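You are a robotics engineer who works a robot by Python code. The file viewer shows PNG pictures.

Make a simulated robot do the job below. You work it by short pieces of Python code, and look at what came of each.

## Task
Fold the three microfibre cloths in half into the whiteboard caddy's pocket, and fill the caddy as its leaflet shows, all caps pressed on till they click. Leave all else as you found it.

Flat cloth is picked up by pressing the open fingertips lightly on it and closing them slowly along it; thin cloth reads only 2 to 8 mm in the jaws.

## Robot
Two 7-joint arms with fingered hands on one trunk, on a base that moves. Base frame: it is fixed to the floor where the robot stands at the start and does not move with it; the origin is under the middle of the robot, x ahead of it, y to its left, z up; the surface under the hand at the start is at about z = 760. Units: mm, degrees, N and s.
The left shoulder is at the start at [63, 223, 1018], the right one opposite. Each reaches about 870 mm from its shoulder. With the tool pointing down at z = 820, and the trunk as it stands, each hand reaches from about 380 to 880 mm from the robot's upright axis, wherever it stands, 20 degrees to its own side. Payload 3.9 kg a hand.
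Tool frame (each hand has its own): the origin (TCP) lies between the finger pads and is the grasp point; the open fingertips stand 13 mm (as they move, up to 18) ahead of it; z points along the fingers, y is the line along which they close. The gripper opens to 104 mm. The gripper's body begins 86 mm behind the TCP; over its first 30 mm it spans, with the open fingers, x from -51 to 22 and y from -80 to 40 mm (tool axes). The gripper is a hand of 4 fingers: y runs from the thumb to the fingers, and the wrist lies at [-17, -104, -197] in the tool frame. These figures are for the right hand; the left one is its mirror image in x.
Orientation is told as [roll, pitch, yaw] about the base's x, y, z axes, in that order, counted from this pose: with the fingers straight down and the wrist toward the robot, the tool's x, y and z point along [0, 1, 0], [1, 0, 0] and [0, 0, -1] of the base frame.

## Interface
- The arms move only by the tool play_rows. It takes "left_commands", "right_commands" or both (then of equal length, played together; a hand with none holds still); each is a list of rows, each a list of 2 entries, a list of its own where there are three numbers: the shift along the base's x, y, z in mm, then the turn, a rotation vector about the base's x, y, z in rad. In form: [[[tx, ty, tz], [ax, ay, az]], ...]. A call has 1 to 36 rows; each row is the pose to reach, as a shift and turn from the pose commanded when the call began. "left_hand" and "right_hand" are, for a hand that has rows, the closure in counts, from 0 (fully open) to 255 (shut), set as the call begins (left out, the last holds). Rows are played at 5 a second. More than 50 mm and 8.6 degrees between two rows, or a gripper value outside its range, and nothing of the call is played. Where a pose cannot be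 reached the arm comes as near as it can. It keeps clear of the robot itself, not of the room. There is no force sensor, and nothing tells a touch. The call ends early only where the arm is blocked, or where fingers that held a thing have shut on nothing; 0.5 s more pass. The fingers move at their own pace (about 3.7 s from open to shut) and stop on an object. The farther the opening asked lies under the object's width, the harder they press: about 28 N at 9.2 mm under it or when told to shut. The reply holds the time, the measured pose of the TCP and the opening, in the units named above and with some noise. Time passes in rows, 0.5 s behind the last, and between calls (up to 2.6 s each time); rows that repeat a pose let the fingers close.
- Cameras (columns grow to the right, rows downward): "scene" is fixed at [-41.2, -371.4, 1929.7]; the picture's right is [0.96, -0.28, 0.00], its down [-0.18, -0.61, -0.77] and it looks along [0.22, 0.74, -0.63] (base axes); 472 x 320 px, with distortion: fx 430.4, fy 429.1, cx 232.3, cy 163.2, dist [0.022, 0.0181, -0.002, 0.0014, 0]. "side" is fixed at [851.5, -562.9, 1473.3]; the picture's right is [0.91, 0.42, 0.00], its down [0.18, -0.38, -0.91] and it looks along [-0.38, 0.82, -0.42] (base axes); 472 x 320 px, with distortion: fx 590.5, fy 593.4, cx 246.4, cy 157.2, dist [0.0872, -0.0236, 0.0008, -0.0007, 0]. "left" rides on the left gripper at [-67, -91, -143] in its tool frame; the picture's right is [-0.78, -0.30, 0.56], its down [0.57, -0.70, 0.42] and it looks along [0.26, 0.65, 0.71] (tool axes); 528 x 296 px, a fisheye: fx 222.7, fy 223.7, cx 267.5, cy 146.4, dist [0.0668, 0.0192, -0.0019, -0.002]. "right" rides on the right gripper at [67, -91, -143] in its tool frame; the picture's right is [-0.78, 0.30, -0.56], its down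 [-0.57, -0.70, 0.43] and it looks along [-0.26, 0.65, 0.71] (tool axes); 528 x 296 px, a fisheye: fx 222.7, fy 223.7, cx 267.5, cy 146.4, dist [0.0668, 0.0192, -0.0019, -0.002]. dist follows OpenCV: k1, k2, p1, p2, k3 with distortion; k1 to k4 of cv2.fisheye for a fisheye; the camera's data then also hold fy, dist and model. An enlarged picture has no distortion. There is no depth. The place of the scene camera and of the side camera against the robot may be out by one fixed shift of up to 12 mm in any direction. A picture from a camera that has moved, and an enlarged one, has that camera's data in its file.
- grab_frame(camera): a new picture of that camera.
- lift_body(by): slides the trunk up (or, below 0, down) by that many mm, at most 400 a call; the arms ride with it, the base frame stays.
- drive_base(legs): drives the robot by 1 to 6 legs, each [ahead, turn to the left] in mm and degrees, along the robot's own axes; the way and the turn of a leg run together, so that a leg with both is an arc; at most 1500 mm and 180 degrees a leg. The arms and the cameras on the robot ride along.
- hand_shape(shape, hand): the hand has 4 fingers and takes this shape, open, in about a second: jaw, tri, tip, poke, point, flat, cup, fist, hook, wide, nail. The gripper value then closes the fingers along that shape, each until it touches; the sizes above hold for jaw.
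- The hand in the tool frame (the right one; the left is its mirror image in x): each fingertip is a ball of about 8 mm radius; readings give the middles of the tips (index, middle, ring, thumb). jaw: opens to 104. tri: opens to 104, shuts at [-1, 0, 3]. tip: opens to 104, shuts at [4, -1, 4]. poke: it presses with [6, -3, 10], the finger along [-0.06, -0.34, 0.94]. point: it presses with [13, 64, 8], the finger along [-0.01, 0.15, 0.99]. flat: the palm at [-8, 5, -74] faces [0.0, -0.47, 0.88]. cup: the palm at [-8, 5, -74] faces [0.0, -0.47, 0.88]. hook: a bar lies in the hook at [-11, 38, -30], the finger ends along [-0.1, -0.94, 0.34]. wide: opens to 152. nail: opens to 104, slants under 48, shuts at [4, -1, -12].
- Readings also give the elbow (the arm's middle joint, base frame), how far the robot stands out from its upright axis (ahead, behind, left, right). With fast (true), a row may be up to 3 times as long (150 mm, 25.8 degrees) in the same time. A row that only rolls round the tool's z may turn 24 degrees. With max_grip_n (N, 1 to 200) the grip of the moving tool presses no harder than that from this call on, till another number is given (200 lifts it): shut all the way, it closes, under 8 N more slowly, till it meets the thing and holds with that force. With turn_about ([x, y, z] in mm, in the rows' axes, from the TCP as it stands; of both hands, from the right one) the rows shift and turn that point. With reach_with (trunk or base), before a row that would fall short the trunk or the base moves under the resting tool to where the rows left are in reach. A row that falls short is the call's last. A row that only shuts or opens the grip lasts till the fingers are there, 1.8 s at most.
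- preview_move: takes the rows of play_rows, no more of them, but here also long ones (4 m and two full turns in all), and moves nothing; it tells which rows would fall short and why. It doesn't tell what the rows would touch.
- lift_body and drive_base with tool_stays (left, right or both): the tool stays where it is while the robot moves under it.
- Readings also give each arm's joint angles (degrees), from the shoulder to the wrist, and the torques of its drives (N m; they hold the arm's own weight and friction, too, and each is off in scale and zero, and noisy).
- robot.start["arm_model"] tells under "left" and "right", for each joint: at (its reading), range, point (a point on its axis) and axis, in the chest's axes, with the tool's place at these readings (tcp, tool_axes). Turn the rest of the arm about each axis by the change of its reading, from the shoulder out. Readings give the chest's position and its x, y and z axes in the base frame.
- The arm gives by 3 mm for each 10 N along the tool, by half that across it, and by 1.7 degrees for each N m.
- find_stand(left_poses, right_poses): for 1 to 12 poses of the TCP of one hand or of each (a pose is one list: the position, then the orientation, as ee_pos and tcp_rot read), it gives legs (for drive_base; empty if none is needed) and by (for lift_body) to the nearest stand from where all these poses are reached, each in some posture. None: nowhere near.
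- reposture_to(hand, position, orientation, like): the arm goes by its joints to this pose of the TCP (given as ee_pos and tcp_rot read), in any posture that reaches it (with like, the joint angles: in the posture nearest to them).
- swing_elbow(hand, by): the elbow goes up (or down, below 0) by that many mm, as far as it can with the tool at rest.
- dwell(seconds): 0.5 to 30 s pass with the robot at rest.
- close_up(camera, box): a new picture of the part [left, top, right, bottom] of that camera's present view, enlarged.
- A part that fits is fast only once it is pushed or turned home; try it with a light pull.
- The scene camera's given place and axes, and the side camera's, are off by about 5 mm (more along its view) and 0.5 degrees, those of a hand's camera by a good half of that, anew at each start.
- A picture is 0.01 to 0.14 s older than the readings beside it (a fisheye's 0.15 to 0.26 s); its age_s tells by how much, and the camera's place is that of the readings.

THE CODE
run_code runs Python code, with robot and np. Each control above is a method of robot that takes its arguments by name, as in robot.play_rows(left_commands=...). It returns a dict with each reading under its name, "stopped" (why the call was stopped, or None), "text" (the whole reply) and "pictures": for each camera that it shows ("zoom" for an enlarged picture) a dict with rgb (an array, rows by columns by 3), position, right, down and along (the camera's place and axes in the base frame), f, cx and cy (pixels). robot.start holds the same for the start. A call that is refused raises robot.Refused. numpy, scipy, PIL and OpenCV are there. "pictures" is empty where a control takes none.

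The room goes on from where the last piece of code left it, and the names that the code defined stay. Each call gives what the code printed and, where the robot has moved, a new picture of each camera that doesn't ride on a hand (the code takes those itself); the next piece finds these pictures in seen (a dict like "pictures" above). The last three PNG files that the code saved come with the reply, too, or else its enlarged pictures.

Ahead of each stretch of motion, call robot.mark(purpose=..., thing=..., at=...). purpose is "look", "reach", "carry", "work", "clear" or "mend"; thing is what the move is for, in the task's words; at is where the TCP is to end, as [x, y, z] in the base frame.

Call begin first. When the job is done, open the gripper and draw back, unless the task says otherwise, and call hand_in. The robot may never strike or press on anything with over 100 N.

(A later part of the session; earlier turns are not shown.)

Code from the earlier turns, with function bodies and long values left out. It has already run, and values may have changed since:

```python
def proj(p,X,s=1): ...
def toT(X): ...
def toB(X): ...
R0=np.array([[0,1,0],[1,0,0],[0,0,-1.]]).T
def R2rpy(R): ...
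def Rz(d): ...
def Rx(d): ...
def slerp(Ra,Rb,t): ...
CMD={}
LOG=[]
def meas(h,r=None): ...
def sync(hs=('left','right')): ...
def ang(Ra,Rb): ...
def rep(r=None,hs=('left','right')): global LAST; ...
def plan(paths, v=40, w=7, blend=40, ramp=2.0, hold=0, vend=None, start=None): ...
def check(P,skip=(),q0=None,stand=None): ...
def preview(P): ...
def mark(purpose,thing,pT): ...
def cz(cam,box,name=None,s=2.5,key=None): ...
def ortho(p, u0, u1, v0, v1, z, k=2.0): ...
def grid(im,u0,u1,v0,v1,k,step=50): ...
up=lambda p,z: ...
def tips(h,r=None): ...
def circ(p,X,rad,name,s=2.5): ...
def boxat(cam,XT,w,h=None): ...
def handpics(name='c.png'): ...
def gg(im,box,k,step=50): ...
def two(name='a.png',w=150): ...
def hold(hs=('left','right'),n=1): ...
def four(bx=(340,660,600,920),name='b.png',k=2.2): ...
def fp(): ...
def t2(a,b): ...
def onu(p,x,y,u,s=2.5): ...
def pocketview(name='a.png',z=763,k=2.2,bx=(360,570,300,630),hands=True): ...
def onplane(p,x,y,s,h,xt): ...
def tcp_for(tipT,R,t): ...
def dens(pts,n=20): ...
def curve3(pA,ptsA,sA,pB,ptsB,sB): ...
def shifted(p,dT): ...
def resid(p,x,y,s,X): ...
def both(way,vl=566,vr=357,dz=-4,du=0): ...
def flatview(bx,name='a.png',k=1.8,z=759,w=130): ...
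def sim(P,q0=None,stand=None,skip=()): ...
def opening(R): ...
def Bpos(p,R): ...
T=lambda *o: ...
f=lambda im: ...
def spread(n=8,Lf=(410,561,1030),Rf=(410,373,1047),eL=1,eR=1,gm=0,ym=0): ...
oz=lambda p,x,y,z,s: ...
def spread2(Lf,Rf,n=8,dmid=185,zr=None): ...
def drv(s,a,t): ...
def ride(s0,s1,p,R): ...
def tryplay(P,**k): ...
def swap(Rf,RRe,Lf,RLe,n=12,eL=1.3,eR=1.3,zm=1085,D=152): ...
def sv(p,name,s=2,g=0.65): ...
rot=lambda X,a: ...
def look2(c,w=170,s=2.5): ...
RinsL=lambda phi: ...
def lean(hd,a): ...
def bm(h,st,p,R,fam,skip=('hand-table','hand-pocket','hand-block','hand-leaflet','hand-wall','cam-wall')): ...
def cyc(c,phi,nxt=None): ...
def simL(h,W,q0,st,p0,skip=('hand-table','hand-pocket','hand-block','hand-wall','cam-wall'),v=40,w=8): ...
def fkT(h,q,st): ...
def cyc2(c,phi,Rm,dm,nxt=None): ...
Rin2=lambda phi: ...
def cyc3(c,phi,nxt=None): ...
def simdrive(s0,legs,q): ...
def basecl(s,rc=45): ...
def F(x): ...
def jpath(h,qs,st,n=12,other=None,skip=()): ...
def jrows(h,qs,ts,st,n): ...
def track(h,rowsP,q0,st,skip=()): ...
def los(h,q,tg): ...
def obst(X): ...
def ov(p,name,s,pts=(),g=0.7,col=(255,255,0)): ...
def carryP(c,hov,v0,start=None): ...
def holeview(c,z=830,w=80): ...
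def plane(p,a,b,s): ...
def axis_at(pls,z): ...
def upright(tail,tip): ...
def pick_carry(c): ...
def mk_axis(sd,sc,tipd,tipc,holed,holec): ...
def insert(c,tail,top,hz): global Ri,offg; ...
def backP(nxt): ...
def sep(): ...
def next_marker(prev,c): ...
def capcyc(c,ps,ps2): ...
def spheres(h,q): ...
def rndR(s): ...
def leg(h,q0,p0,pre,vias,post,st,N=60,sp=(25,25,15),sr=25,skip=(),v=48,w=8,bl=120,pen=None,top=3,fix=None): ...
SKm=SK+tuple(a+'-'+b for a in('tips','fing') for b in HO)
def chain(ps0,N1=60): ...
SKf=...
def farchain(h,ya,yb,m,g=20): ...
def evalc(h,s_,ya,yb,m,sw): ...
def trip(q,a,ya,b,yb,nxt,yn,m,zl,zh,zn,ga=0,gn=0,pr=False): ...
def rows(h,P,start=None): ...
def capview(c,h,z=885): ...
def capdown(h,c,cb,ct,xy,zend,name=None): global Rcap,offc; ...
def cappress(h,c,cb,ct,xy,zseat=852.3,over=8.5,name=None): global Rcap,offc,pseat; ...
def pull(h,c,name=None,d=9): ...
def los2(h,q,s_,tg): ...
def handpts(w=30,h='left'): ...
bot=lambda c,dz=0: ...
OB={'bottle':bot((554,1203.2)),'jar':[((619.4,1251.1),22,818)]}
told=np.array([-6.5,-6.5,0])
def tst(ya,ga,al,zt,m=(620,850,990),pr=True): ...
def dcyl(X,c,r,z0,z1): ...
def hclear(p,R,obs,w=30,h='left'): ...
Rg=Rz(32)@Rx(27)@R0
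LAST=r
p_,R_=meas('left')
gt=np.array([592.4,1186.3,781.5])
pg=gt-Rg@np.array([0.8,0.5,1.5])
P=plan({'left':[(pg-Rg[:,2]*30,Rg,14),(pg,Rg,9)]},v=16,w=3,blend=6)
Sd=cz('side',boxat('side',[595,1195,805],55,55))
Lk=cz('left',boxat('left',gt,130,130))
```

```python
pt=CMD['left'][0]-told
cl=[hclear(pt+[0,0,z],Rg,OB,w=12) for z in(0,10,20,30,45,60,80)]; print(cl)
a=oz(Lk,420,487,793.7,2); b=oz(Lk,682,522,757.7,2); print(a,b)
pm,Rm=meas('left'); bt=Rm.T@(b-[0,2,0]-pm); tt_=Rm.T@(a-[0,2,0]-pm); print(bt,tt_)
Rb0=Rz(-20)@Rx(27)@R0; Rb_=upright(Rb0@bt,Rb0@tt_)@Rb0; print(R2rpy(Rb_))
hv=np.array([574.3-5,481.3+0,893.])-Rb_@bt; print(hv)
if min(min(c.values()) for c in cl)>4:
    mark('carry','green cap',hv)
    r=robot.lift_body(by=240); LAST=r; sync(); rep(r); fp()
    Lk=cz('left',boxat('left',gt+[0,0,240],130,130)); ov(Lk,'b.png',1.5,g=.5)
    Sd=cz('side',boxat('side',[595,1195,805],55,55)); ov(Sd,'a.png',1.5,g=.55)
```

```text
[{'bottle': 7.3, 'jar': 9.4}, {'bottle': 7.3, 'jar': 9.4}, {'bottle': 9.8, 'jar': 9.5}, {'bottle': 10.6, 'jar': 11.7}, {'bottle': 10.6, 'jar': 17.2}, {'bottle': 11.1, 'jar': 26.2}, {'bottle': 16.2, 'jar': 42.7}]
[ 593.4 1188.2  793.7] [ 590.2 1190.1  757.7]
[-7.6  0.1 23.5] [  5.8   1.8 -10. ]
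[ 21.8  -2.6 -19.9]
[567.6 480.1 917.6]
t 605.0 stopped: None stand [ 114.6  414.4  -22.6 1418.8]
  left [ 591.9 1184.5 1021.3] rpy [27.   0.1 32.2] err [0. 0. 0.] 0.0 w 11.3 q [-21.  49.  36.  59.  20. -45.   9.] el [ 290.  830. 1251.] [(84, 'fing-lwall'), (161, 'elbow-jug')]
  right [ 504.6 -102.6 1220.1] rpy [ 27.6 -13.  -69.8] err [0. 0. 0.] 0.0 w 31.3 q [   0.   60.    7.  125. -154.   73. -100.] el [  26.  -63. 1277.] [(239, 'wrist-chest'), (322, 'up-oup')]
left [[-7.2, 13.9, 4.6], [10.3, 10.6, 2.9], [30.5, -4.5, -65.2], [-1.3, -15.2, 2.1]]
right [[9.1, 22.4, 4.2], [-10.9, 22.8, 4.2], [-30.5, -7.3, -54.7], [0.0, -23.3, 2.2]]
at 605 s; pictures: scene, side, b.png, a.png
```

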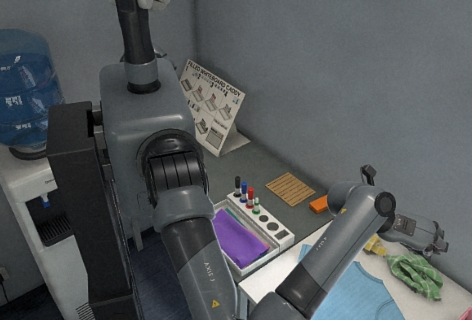

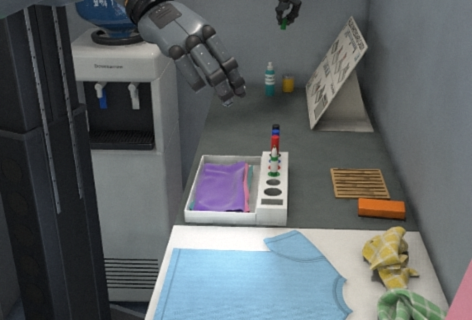

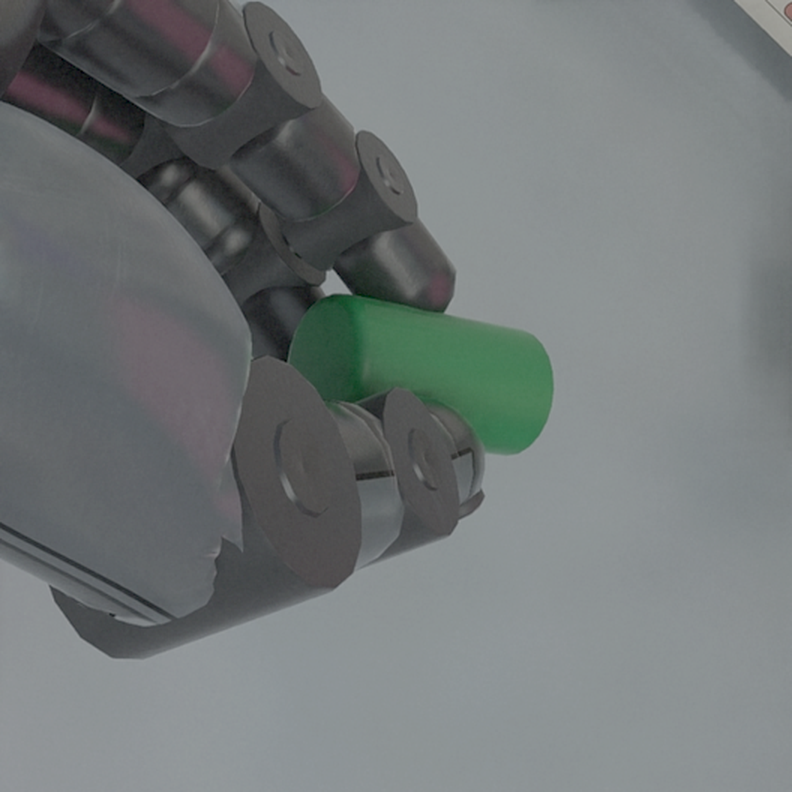

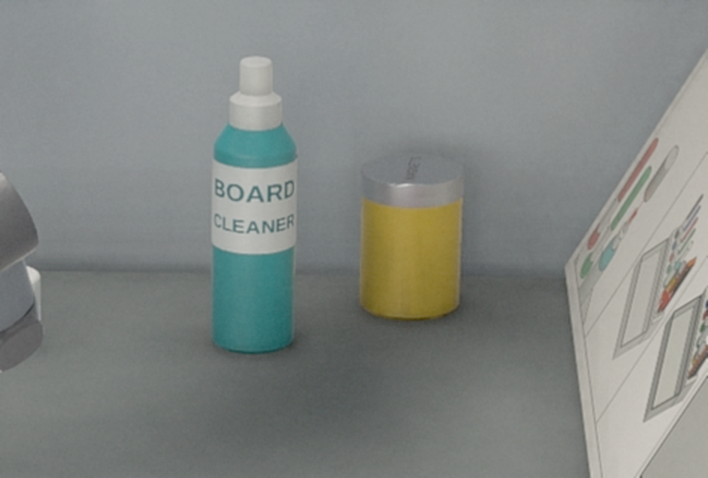

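```python
P=plan({'left':[(np.array([620,800,995.]),slerp(Rg,Rb_,.55)),(hv+[0,6,30],Rb_),(hv,Rb_,10)]},v=48,w=8.3,blend=[120,20]); check(P,skip=SKf)
print([ (p.round(0).tolist()) for p,R in P['left'][-8:]])
mark('carry','green cap',hv); tryplay(P); fp()
Sd,Sc,H=capview('green','left')
```

```text
sim left rows 20 err 0.1 margin 23 q [-30.   3. -24. 108. -45. -51.  28.] el [ 149.  638. 1154.] [(15, 'tips-green', 19), (23, 'elbow-chest', 19), (27, 'tips-red', 19), (54, 'tips-blue', 14)]
[[590.0, 623.0, 968.0], [583.0, 578.0, 962.0], [575.0, 533.0, 955.0], [570.0, 498.0, 949.0], [568.0, 487.0, 943.0], [568.0, 484.0, 935.0], [568.0, 482.0, 926.0], [568.0, 480.0, 918.0]]
t 609.5 stopped: None stand [ 114.3  413.8  -22.6 1419.2]
  NOTE ["left joints allow a turn about the tool's z of: [290.0, -40.0]"]
  left [567.5 479.5 918.2] rpy [ 21.7  -2.5 -20.2] err [-0.1 -0.6  0.6] 0.4 w 10.5 q [-26.  13. -29. 108. -42. -56.  36.] el [ 177.  677. 1154.] [(16, 'tips-green'), (29, 'tips-red')]
left [[-7.7, 12.6, 4.5], [10.9, 11.2, 4.1], [30.5, -4.5, -65.2], [-0.3, -14.1, 0.7]]
right [[9.1, 22.4, 4.2], [-10.9, 22.8, 4.2], [-30.5, -7.3, -54.7], [0.0, -23.3, 2.2]]
at 609 s; pictures: scene, side, a.png, b.png, c.png
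```

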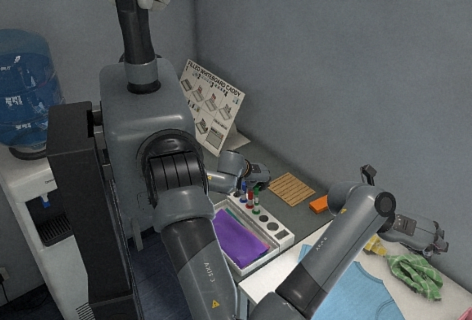

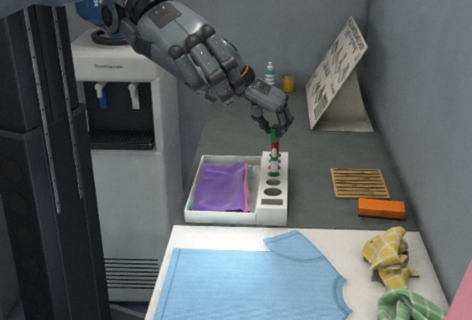

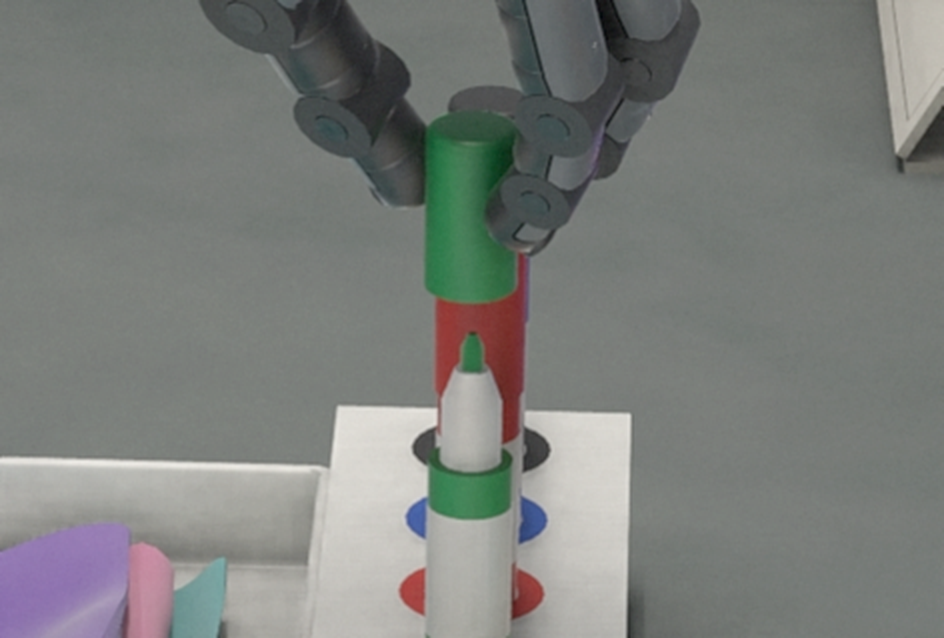

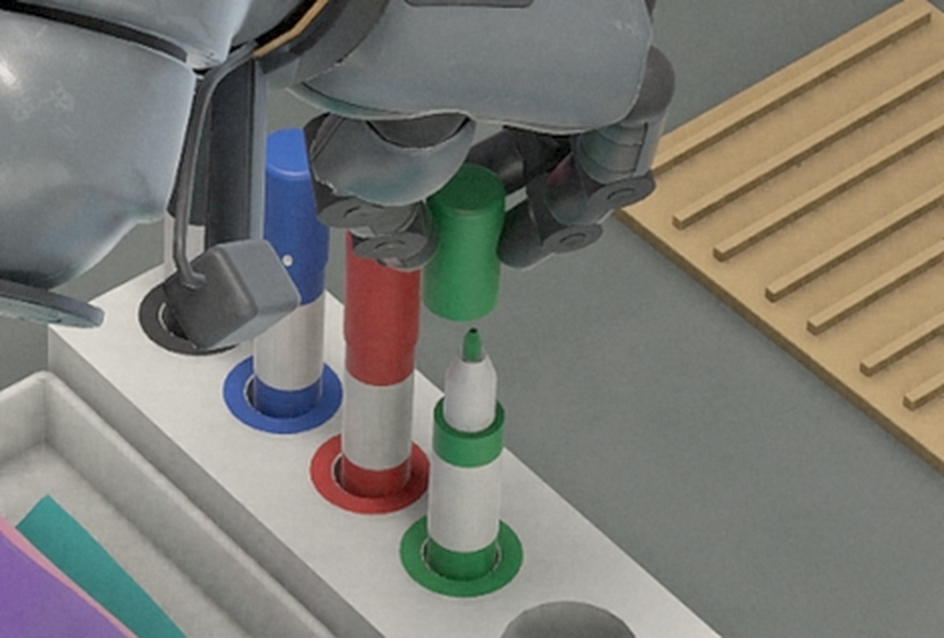

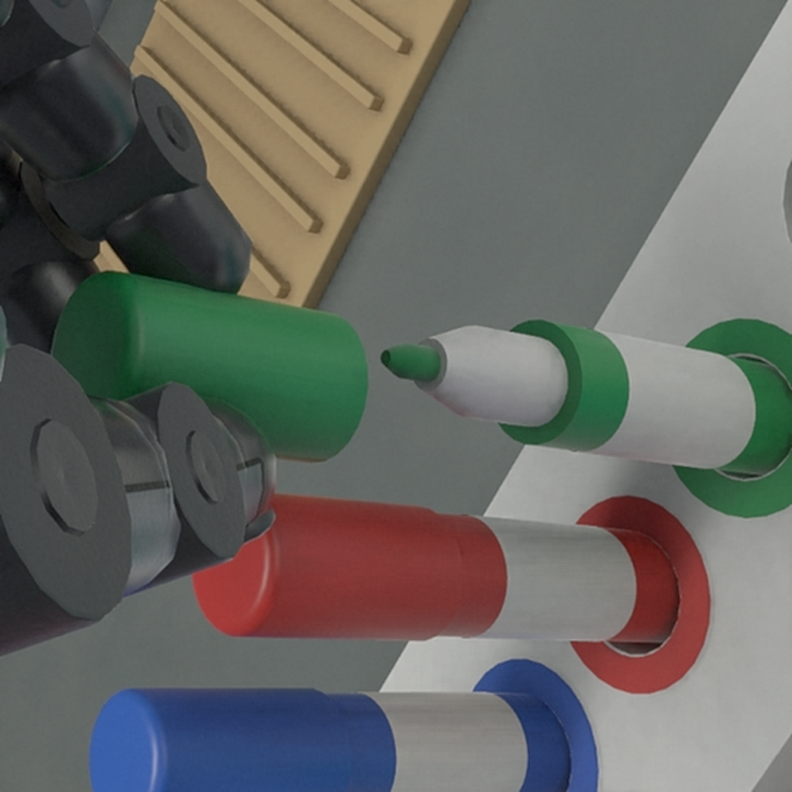

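```python
cb=T((Sd,471,284.5,2),(Sc,460.5,295,2)); ct=T((Sd,471,127,2),(Sc,467,187,2)); tp=T((Sd,472.5,333,2),(Sc,473,329,2)); band=T((Sd,470,462,2),(Sc,469,416,2))
print(cb,ct,tp,band); Cr=upright(cb[0],ct[0]); print(ang(Cr,np.eye(3)))
```

```text
(array([573.4, 485.2, 890.7]), [0.2, 0.2]) (array([573.1, 484.7, 927.1]), [0.2, 0.2]) (array([574. , 480.8, 881.8]), [0.0, 0.0]) (array([574. , 480.5, 851.9]), [0.1, 0.1])
0.9177482458638386
at 609 s; pictures: none, as the robot has not moved
```

```python
sync(('left',))
cappress('left','green',cb[0],ct[0],(574.0,480.6),zseat=852.3,over=8.0)
Sd,Sc,H=capview('green','left',z=865)
```

```text
off [  5.7   5.3 -27.6] tilt 0.9177482458638386
  sim left rows 12 err 0.1 margin 35 q [-24.  12. -28.  99. -44. -50.  42.] el [ 185.  669. 1149.] [(66, 'elbow-chest', 6), (243, 'elbow-jug', 0), (255, 'elbow-disp', 0), (280, 'fing-wall', 1)]
t 612.1 stopped: None stand [ 112.8  413.9  -22.6 1419.2]
  NOTE ["left joints allow a turn about the tool's z of: [290.0, -40.0]"]
  left [569.8 473.6 878.7] rpy [ 21.1  -3.3 -20.4] err [ 1.5 -1.7  6.8] 1.0 w 10.3 q [-25.  11. -28. 100. -45. -50.  42.] el [ 183.  668. 1149.] [(-20, 'tips-green'), (16, 'tips-red')]
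left [[-7.7, 12.6, 4.5], [11.4, 8.0, 3.3], [30.5, -4.5, -65.2], [1.2, -14.1, 2.5]]
right [[9.1, 22.4, 4.2], [-10.9, 22.8, 4.2], [-30.5, -7.3, -54.7], [0.0, -23.3, 2.2]]
at 612 s; pictures: scene, side, a.png, b.png, c.png
```

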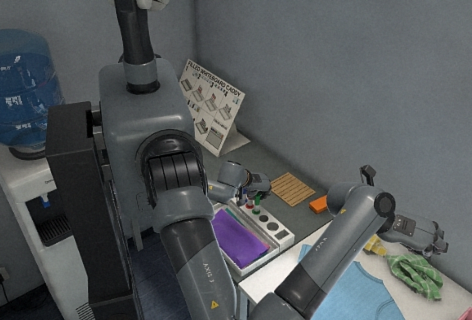

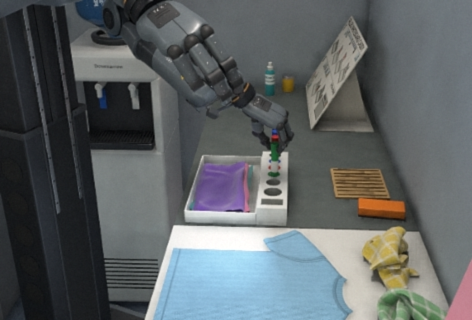

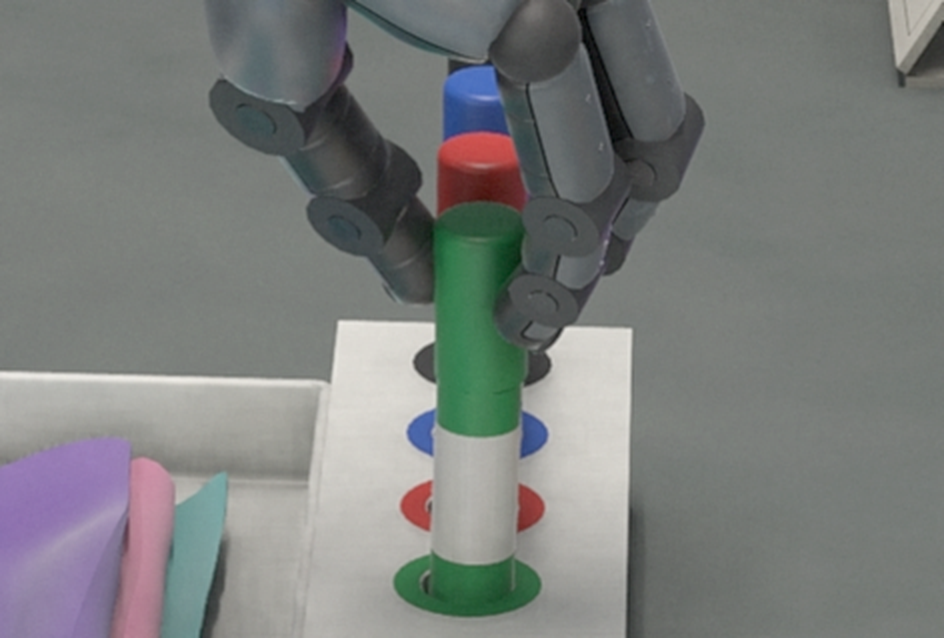

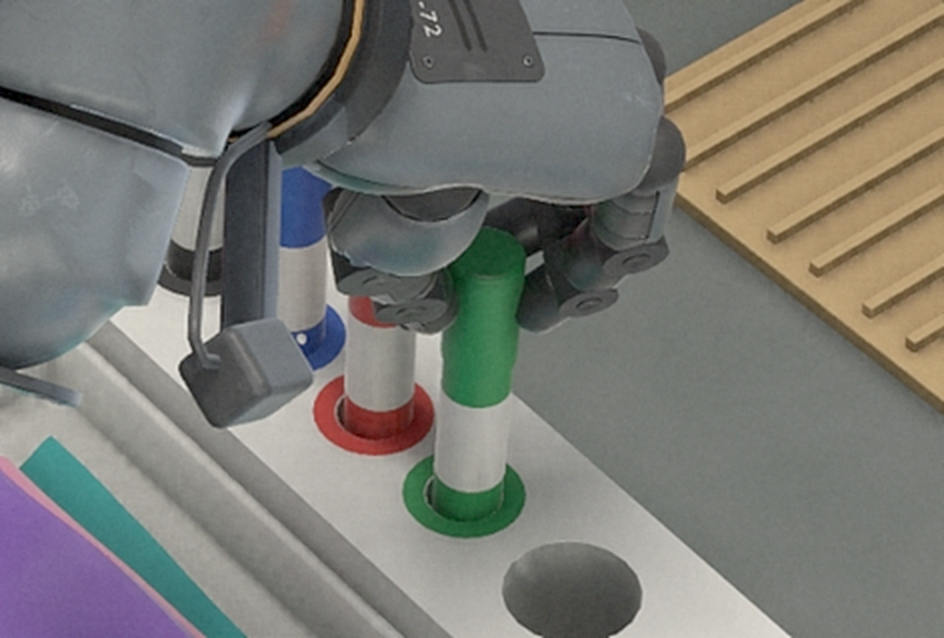

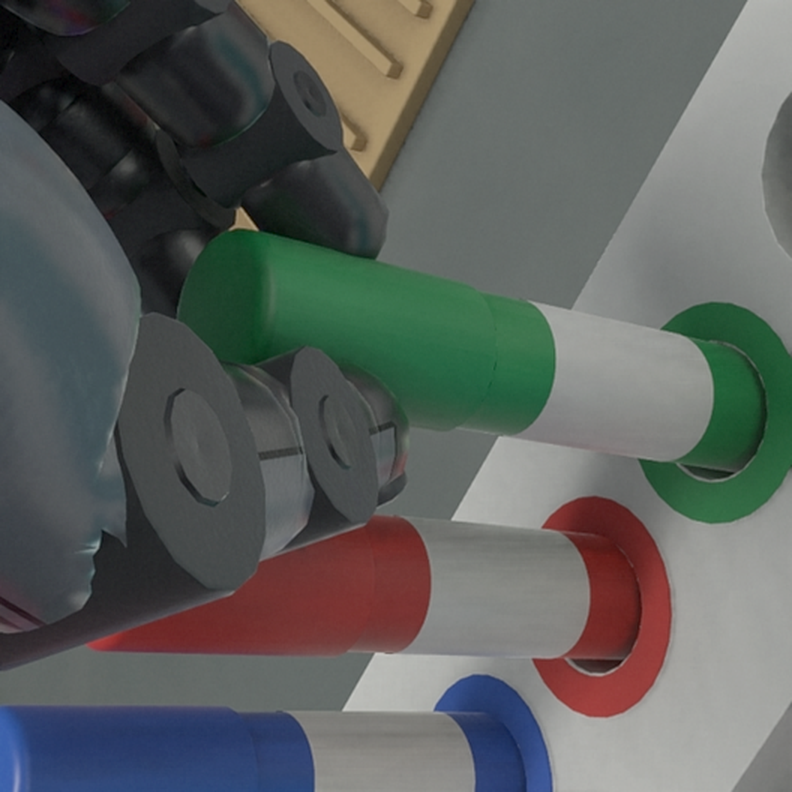

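```python
print(T((Sd,480,219,2),(Sc,487,250,2)))
pull('left','green')
Sd,Sc,H=capview('green','left',z=865)
```

```text
(array([575.4, 478.7, 889.5]), [0.2, 0.2])
t 613.2 stopped: None stand [ 113.9  414.   -22.6 1419.2]
  NOTE ["left joints allow a turn about the tool's z of: [290.0, -40.0]"]
  left [568.7 475.7 889. ] rpy [ 21.   -2.8 -20.3] err [0.4 0.4 0.1] 0.5 w 9.7 q [-25.  12. -28. 102. -44. -52.  39.] el [ 179.  671. 1151.] [(-13, 'tips-green'), (16, 'tips-red')]
at 613 s; pictures: scene, side, a.png, b.png, c.png
```

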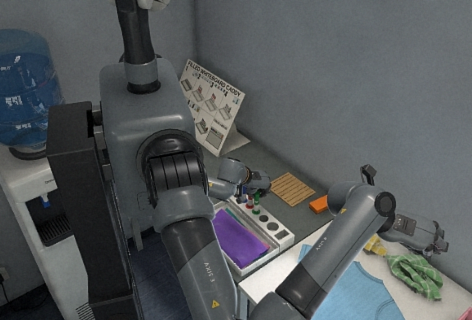

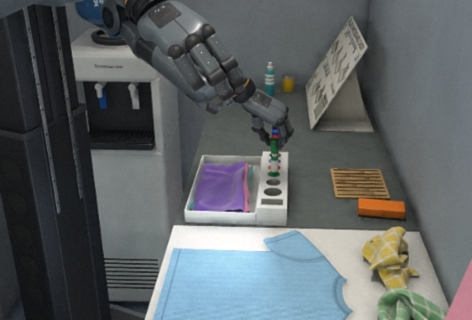

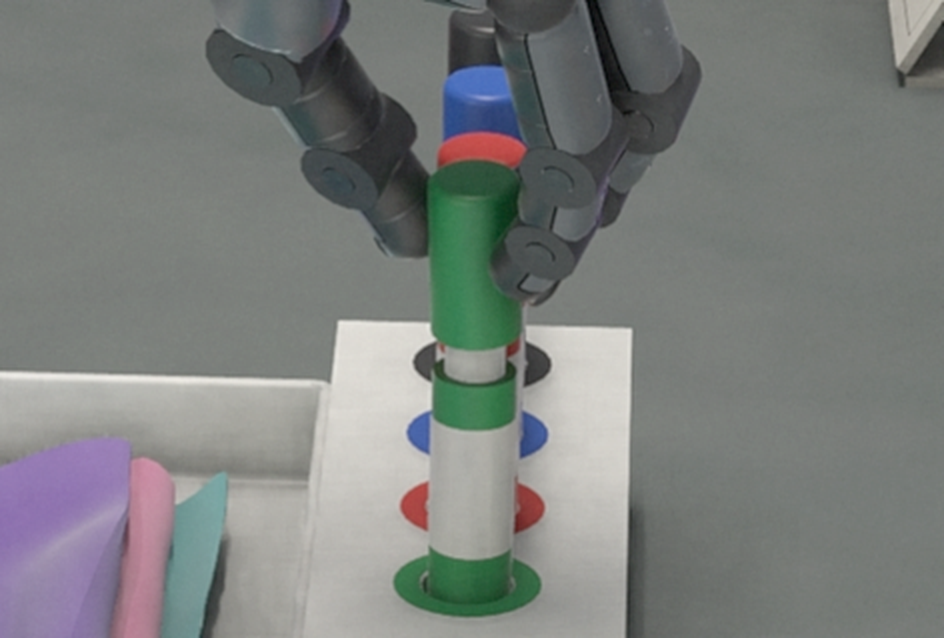

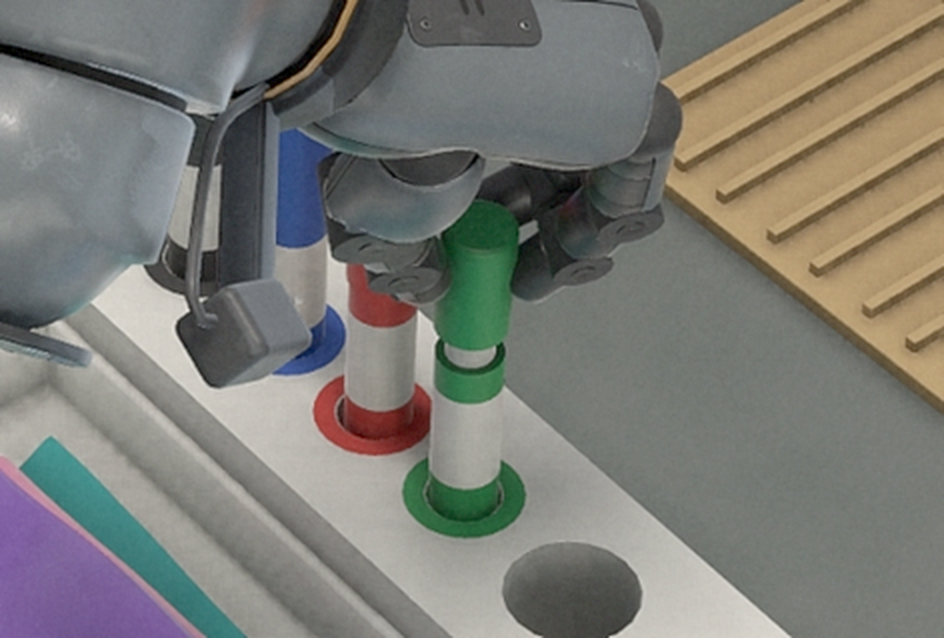

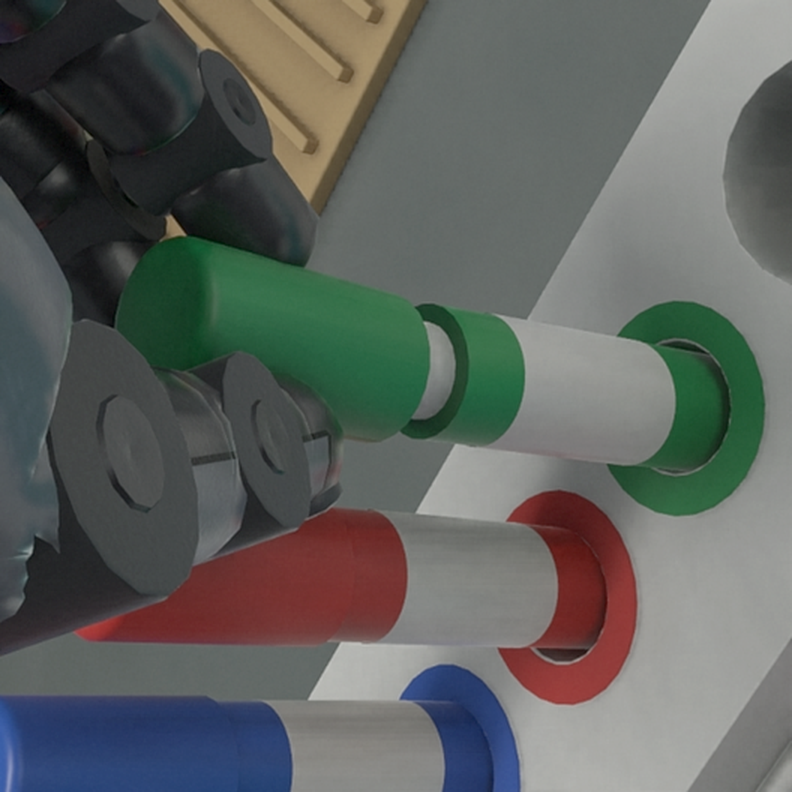

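```python
P=plan({'left':[(pseat+[0,0,34],Rcap,8)]},v=10,w=2)
mark('mend','green cap, lift clear to press again',pseat+[0,0,34]); tryplay(P); fp()
Sd,Sc,H=capview('green','left')
```

```text
t 614.5 stopped: None stand [ 114.   414.   -22.6 1419.2]
  NOTE ["left joints allow a turn about the tool's z of: [290.0, -40.0]"]
  left [568.5 475.8 914. ] rpy [ 21.1  -2.8 -20.2] err [0.2 0.4 0.1] 0.6 w 10.3 q [-26.  12. -29. 107. -42. -55.  36.] el [ 175.  674. 1153.] [(11, 'tips-green'), (28, 'tips-red')]
left [[-7.7, 12.6, 4.5], [11.4, 8.0, 3.3], [30.5, -4.5, -65.2], [0.1, -14.1, 2.7]]
right [[9.1, 22.4, 4.2], [-10.9, 22.8, 4.2], [-30.5, -7.3, -54.7], [0.0, -23.3, 2.2]]
at 615 s; pictures: scene, side, a.png, b.png, c.png
```

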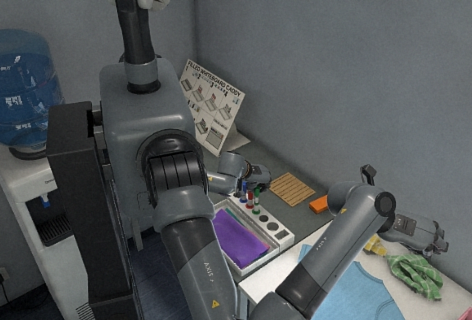

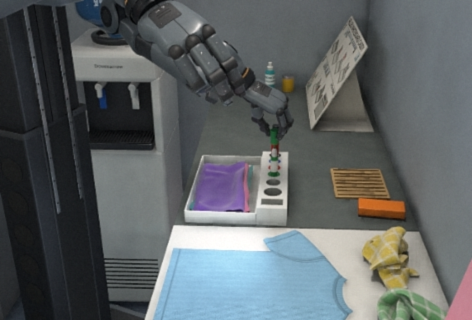

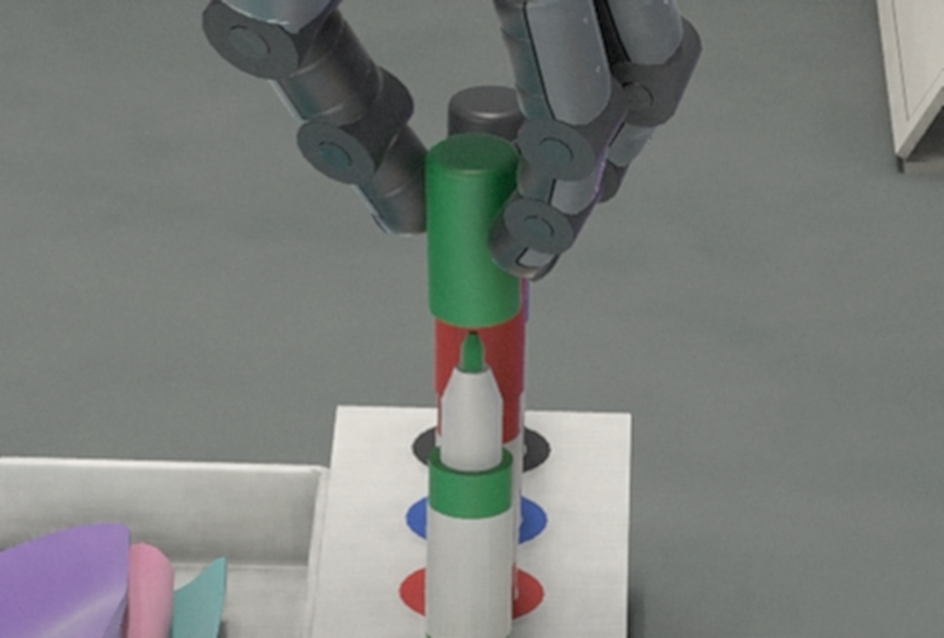

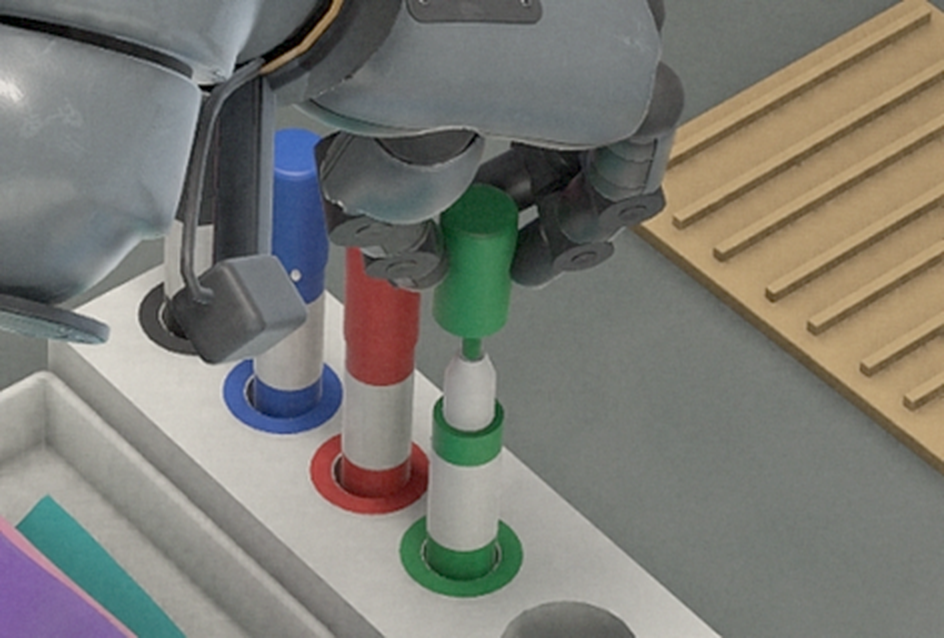

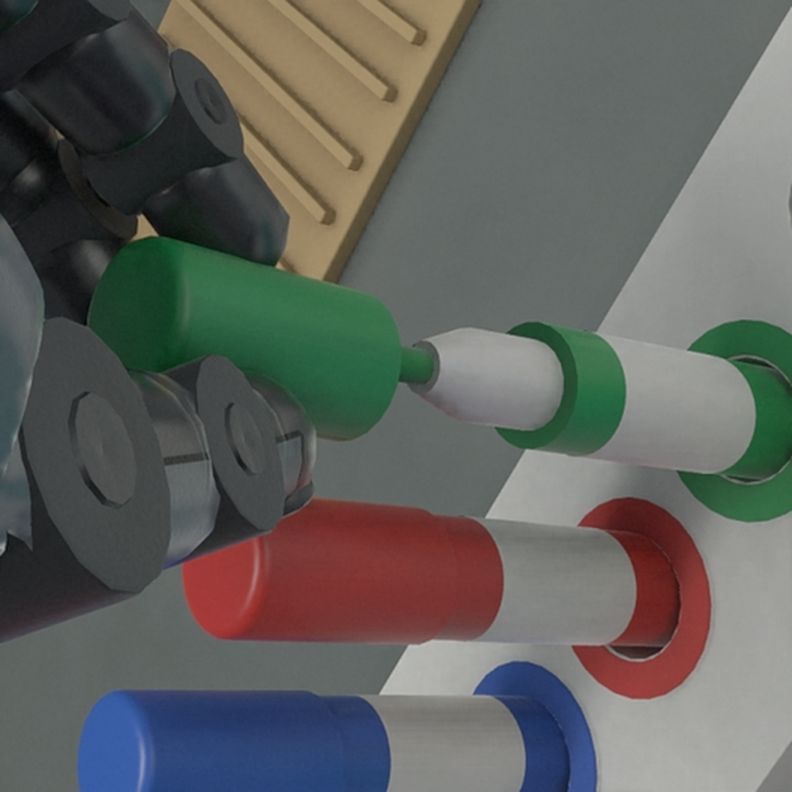

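```python
cb=T((Sd,475,309,2),(Sc,471,312.5,2)); ct=T((Sd,471.5,151,2),(Sc,480,205.5,2)); band=T((Sd,470,460,2),(Sc,467.5,415,2))
print(cb,ct,band); Cr=upright(cb[0],ct[0]); print(ang(Cr,np.eye(3)))
for r in LOG[-14:]: print(r['time_s'],np.round(r['left_torques'] if 'left_torques' in r else 0,1))
print([k for k in LAST])
```

```text
(array([574.3, 482.2, 886.5]), [0.2, 0.2]) (array([573.4, 480.2, 923.8]), [0.4, 0.4]) (array([573.9, 481. , 852.1]), [0.2, 0.2])
3.365011886690611
584.1 0
586.5 0
587.6 0
588.5 0
590.3 0
594.3 0
597.5 0
599.6 0
601.4 0
605.0 0
609.5 0
612.1 0
613.2 0
614.5 0
['stopped', 'text', 'time_s', 'left_ee_pos', 'left_tcp_rot', 'left_width', 'left_shape', 'left_fingertips', 'left_joint angles', 'left_joint torques', 'left_elbow', 'right_ee_pos', 'right_tcp_rot', 'right_width', 'right_shape', 'right_fingertips', 'right_joint angles', 'right_joint torques', 'right_elbow', "left joints allow a turn about the tool's z of", 'trunk travel left (down, up)', 'robot x, y, heading', 'stands out', 'chest position', 'chest axes', 'pictures']
at 615 s; pictures: none, as the robot has not moved
```

```python
sync(('left',)); h='left'
cb0=np.array([574.3,482.0,886.8]); ct0=np.array([573.4,480.5,923.2])
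Cr=upright(cb0,ct0); Rcap=Cr@CMD[h][1]; offc=Cr@(cb0-CMD[h][0]); xy=(574.0,480.9)
pseat=np.array([*xy,852.3])-offc; print(pseat,ang(Cr,np.eye(3)))
P=plan({h:[(np.array([*xy,881.])-offc,Rcap,4),(pseat+[0,0,5],Rcap,7),(pseat+[0,0,1],Rcap,3.5),(pseat+[-2.2,2.3,-11.5],Rcap,3.5)]},v=8,w=2.5,blend=1.5,hold=1); check(P,skip=SKm)
mark('work','green cap, press on till it clicks',pseat); tryplay(P); fp()
Sd,Sc,H=capview('green','left',z=865)
```

```text
[568.9 475.8 879.9] 2.7513634344793227
  sim left rows 13 err 0.1 margin 35 q [-25.  12. -27.  99. -42. -48.  41.] el [ 180.  671. 1151.] [(65, 'elbow-chest', 0), (244, 'elbow-jug', 1), (256, 'elbow-disp', 2), (279, 'fing-wall', 1)]
t 617.2 stopped: None stand [ 112.   413.7  -22.6 1419.6]
  NOTE ["left joints allow a turn about the tool's z of: [290.0, -40.0]"]
  left [567.9 475.4 876.7] rpy [ 17.9  -2.9 -20.2] err [ 1.2 -2.7  8.3] 0.8 w 10.0 q [-25.  12. -27. 101. -41. -48.  40.] el [ 181.  673. 1151.] [(-20, 'tips-green'), (15, 'tips-red')]
left [[-7.7, 12.6, 4.5], [11.4, 8.0, 3.3], [30.5, -4.5, -65.2], [1.3, -12.9, 1.7]]
right [[9.1, 22.4, 4.2], [-10.9, 22.8, 4.2], [-30.5, -7.3, -54.7], [0.0, -23.3, 2.2]]
at 617 s; pictures: scene, side, a.png, b.png, c.png
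```

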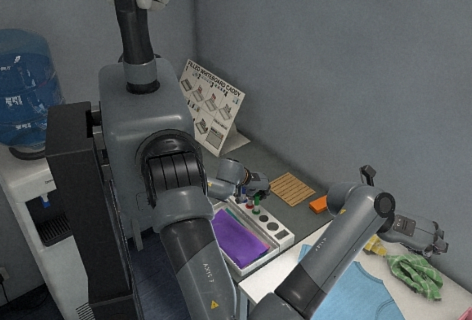

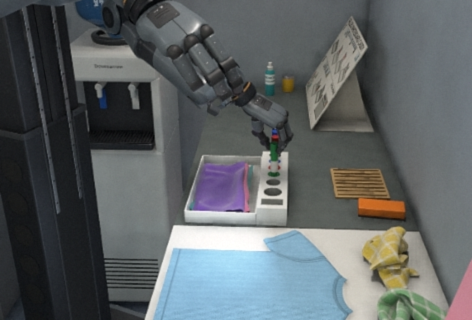

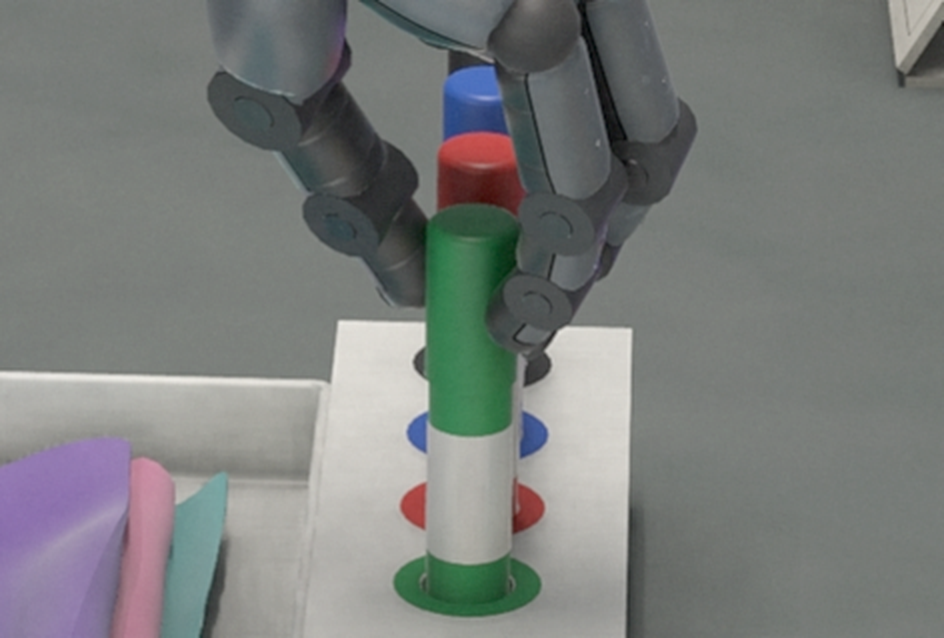

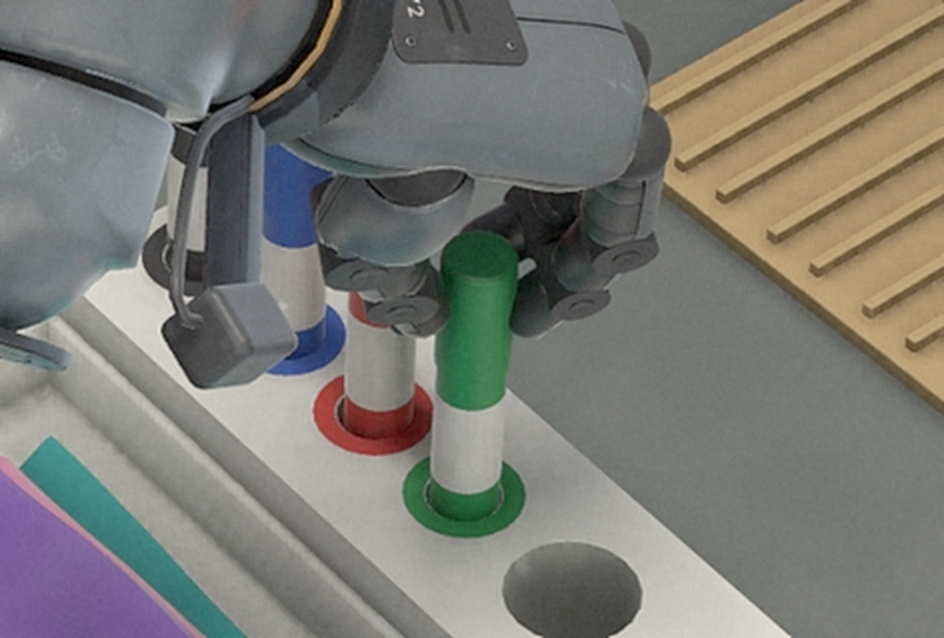

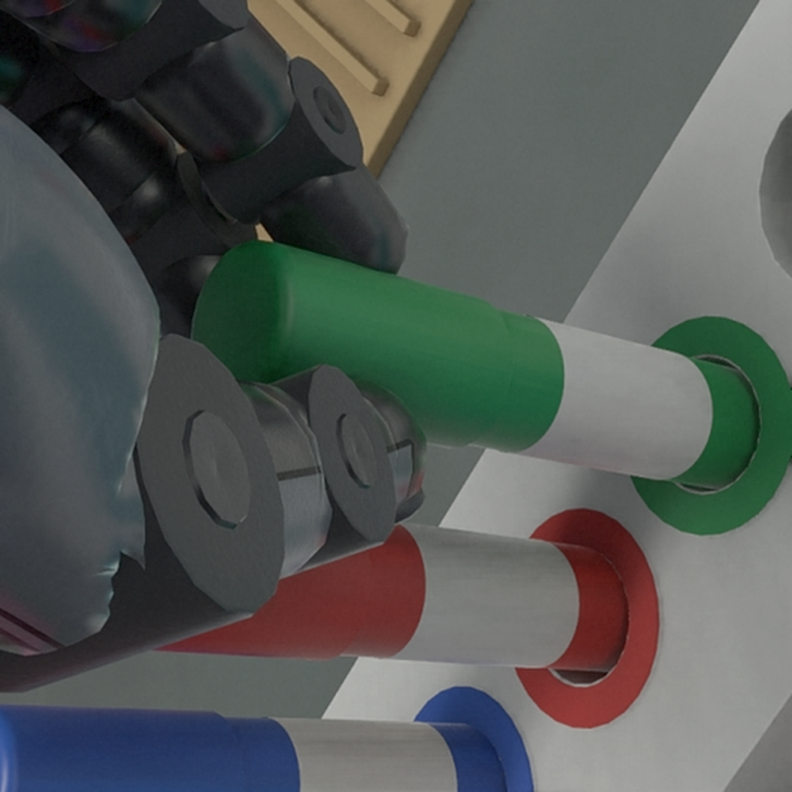

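```python
print(T((Sd,472,222,2),(Sc,479,253,2)))
pull('left','green',d=8)
Sd,Sc,H=capview('green','left',z=865)
```

```text
(array([573.8, 479.9, 888.3]), [0.3, 0.3])
t 618.4 stopped: None stand [ 114.7  414.1  -22.6 1419.3]
  NOTE ["left joints allow a turn about the tool's z of: [290.0, -40.0]"]
  left [569.2 475.7 887.6] rpy [ 17.9  -2.2 -20.1] err [ 0.3 -0.1 -0.3] 0.5 w 10.0 q [-26.  12. -28. 104. -39. -50.  38.] el [ 181.  674. 1152.] [(-14, 'tips-green'), (16, 'tips-red')]
at 618 s; pictures: scene, side, a.png, b.png, c.png
```

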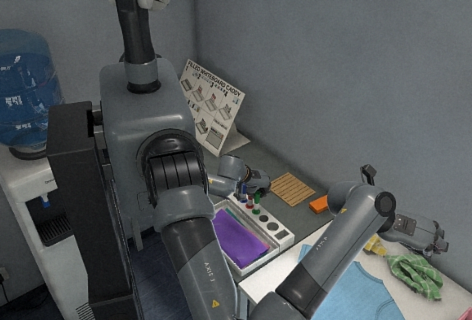

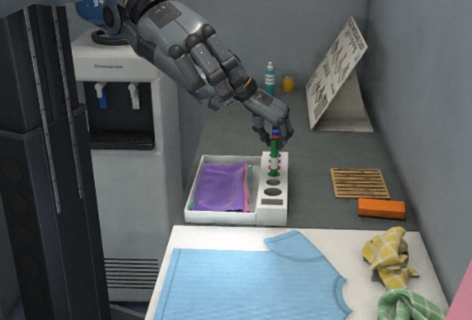

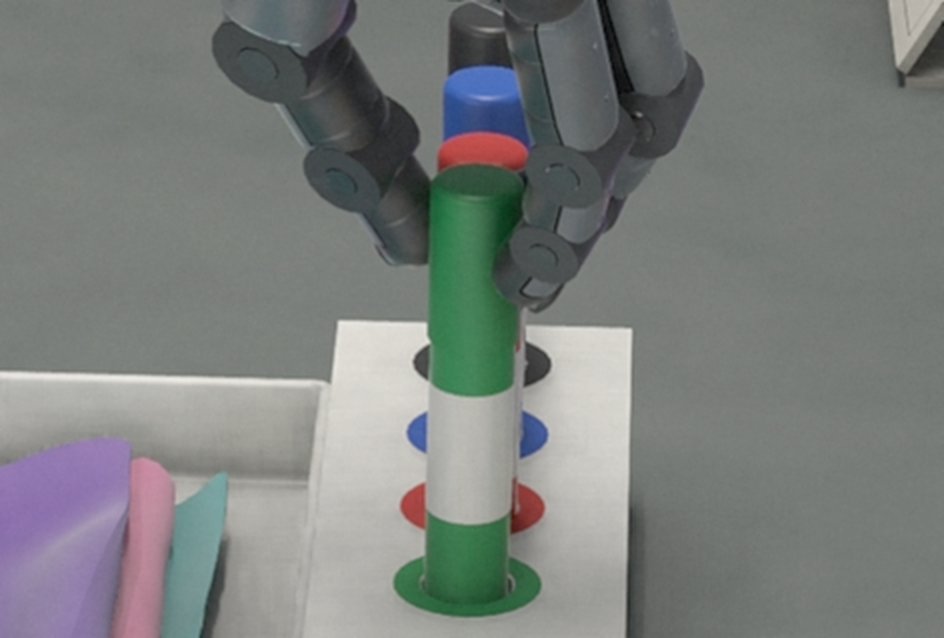

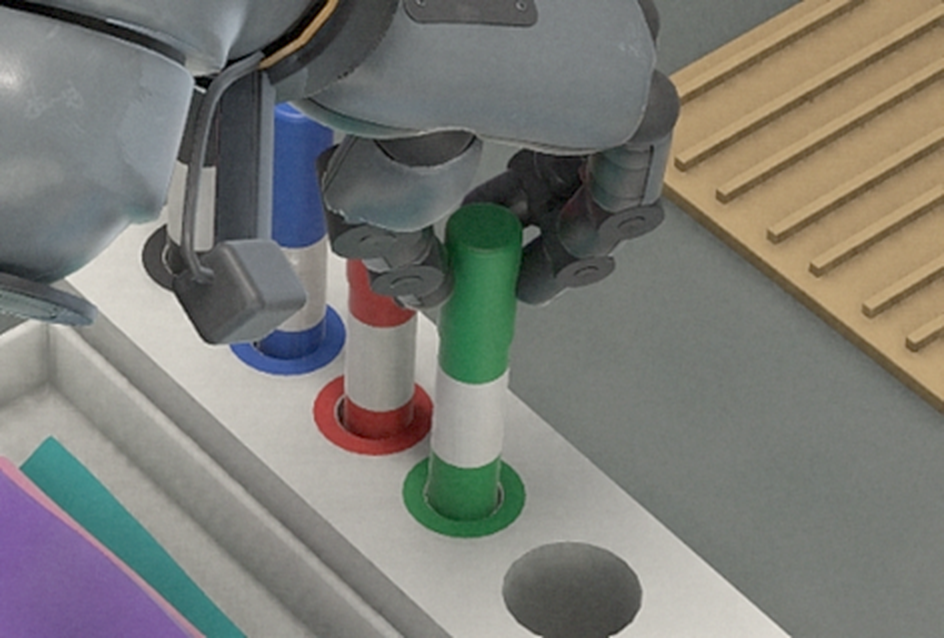

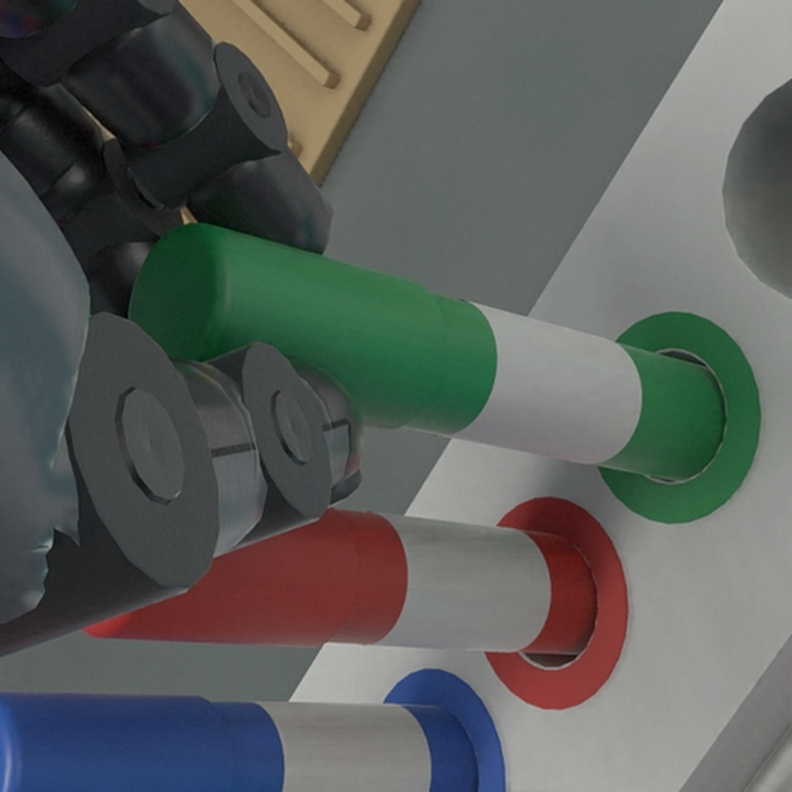

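```python
pS=pseat+[0,0,-1.0]
P=plan({'left':[(pS,Rcap,4)]},v=6,w=2)
mark('carry','green marker, back on its seat',pS); tryplay(P,quiet=True)
mark('clear','green cap',pS+[0,0,40])
tryplay(hold(('left',),3),lh=172); fp()
Sd=cz('side',boxat('side',[554,1203,830],50,50)); ov(Sd,'a.png',2,[[554,1206,z] for z in(757,830,840,850,860,870,877)],g=.6)
MK={'mk':[((574,480.6),10,888.5),((575.5,517.5),10,888.5),((576.5,554.5),10,888.5)]}
for zg,w in((858,26),(837,46)):
    for ga in(0,8,12,16,20):
        print(zg,ga,[ (ya,hclear(np.array([573,438,zg])-Rz(ya)@Rx(ga)@R0@np.array([0.8,0,3]),Rz(ya)@Rx(ga)@R0,MK,w=w+6)['mk']) for ya in(-45,-30,-15,0,15)])
```

```text
t 621.0 stopped: None stand [ 114.4  414.1  -22.6 1419.4]
  NOTE ["left joints allow a turn about the tool's z of: [290.0, -40.0]"]
  left [569.2 475.8 879.3] rpy [ 18.   -2.1 -20.1] err [0.3 0.  0.4] 0.4 w 33.5 q [-25.  12. -27. 102. -40. -49.  39.] el [ 182.  672. 1151.] [(-22, 'tips-green'), (14, 'tips-red')]
left [[-8.8, 24.8, 4.3], [10.4, 23.5, 4.3], [30.1, -8.0, -54.5], [0.9, -25.6, 2.7]]
right [[9.1, 22.4, 4.2], [-10.9, 22.8, 4.2], [-30.5, -7.3, -54.7], [0.0, -23.3, 2.2]]
858 0 [(-45, 7.9), (-30, 2.8), (-15, 0.8), (0, 0.8), (15, 1.0)]
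858 8 [(-45, 11.1), (-30, 7.8), (-15, 6.4), (0, 6.4), (15, 5.8)]
858 12 [(-45, 12.9), (-30, 10.4), (-15, 9.3), (0, 9.4), (15, 8.6)]
858 16 [(-45, 13.7), (-30, 13.0), (-15, 12.3), (0, 12.5), (15, 11.5)]
858 20 [(-45, 14.1), (-30, 15.7), (-15, 15.3), (0, 15.6), (15, 14.2)]
837 0 [(-45, 3.4), (-30, -4.1), (-15, -9.3), (0, -10.7), (15, -13.6)]
837 8 [(-45, 4.3), (-30, -0.8), (-15, -3.5), (0, -4.4), (15, -7.7)]
837 12 [(-45, 5.4), (-30, 1.5), (-15, -0.3), (0, -1.0), (15, -4.4)]
837 16 [(-45, 6.9), (-30, 4.1), (-15, 3.0), (0, 2.4), (15, -0.9)]
837 20 [(-45, 8.7), (-30, 6.9), (-15, 6.4), (0, 6.0), (15, 2.8)]
at 621 s; pictures: scene, side, a.png
```

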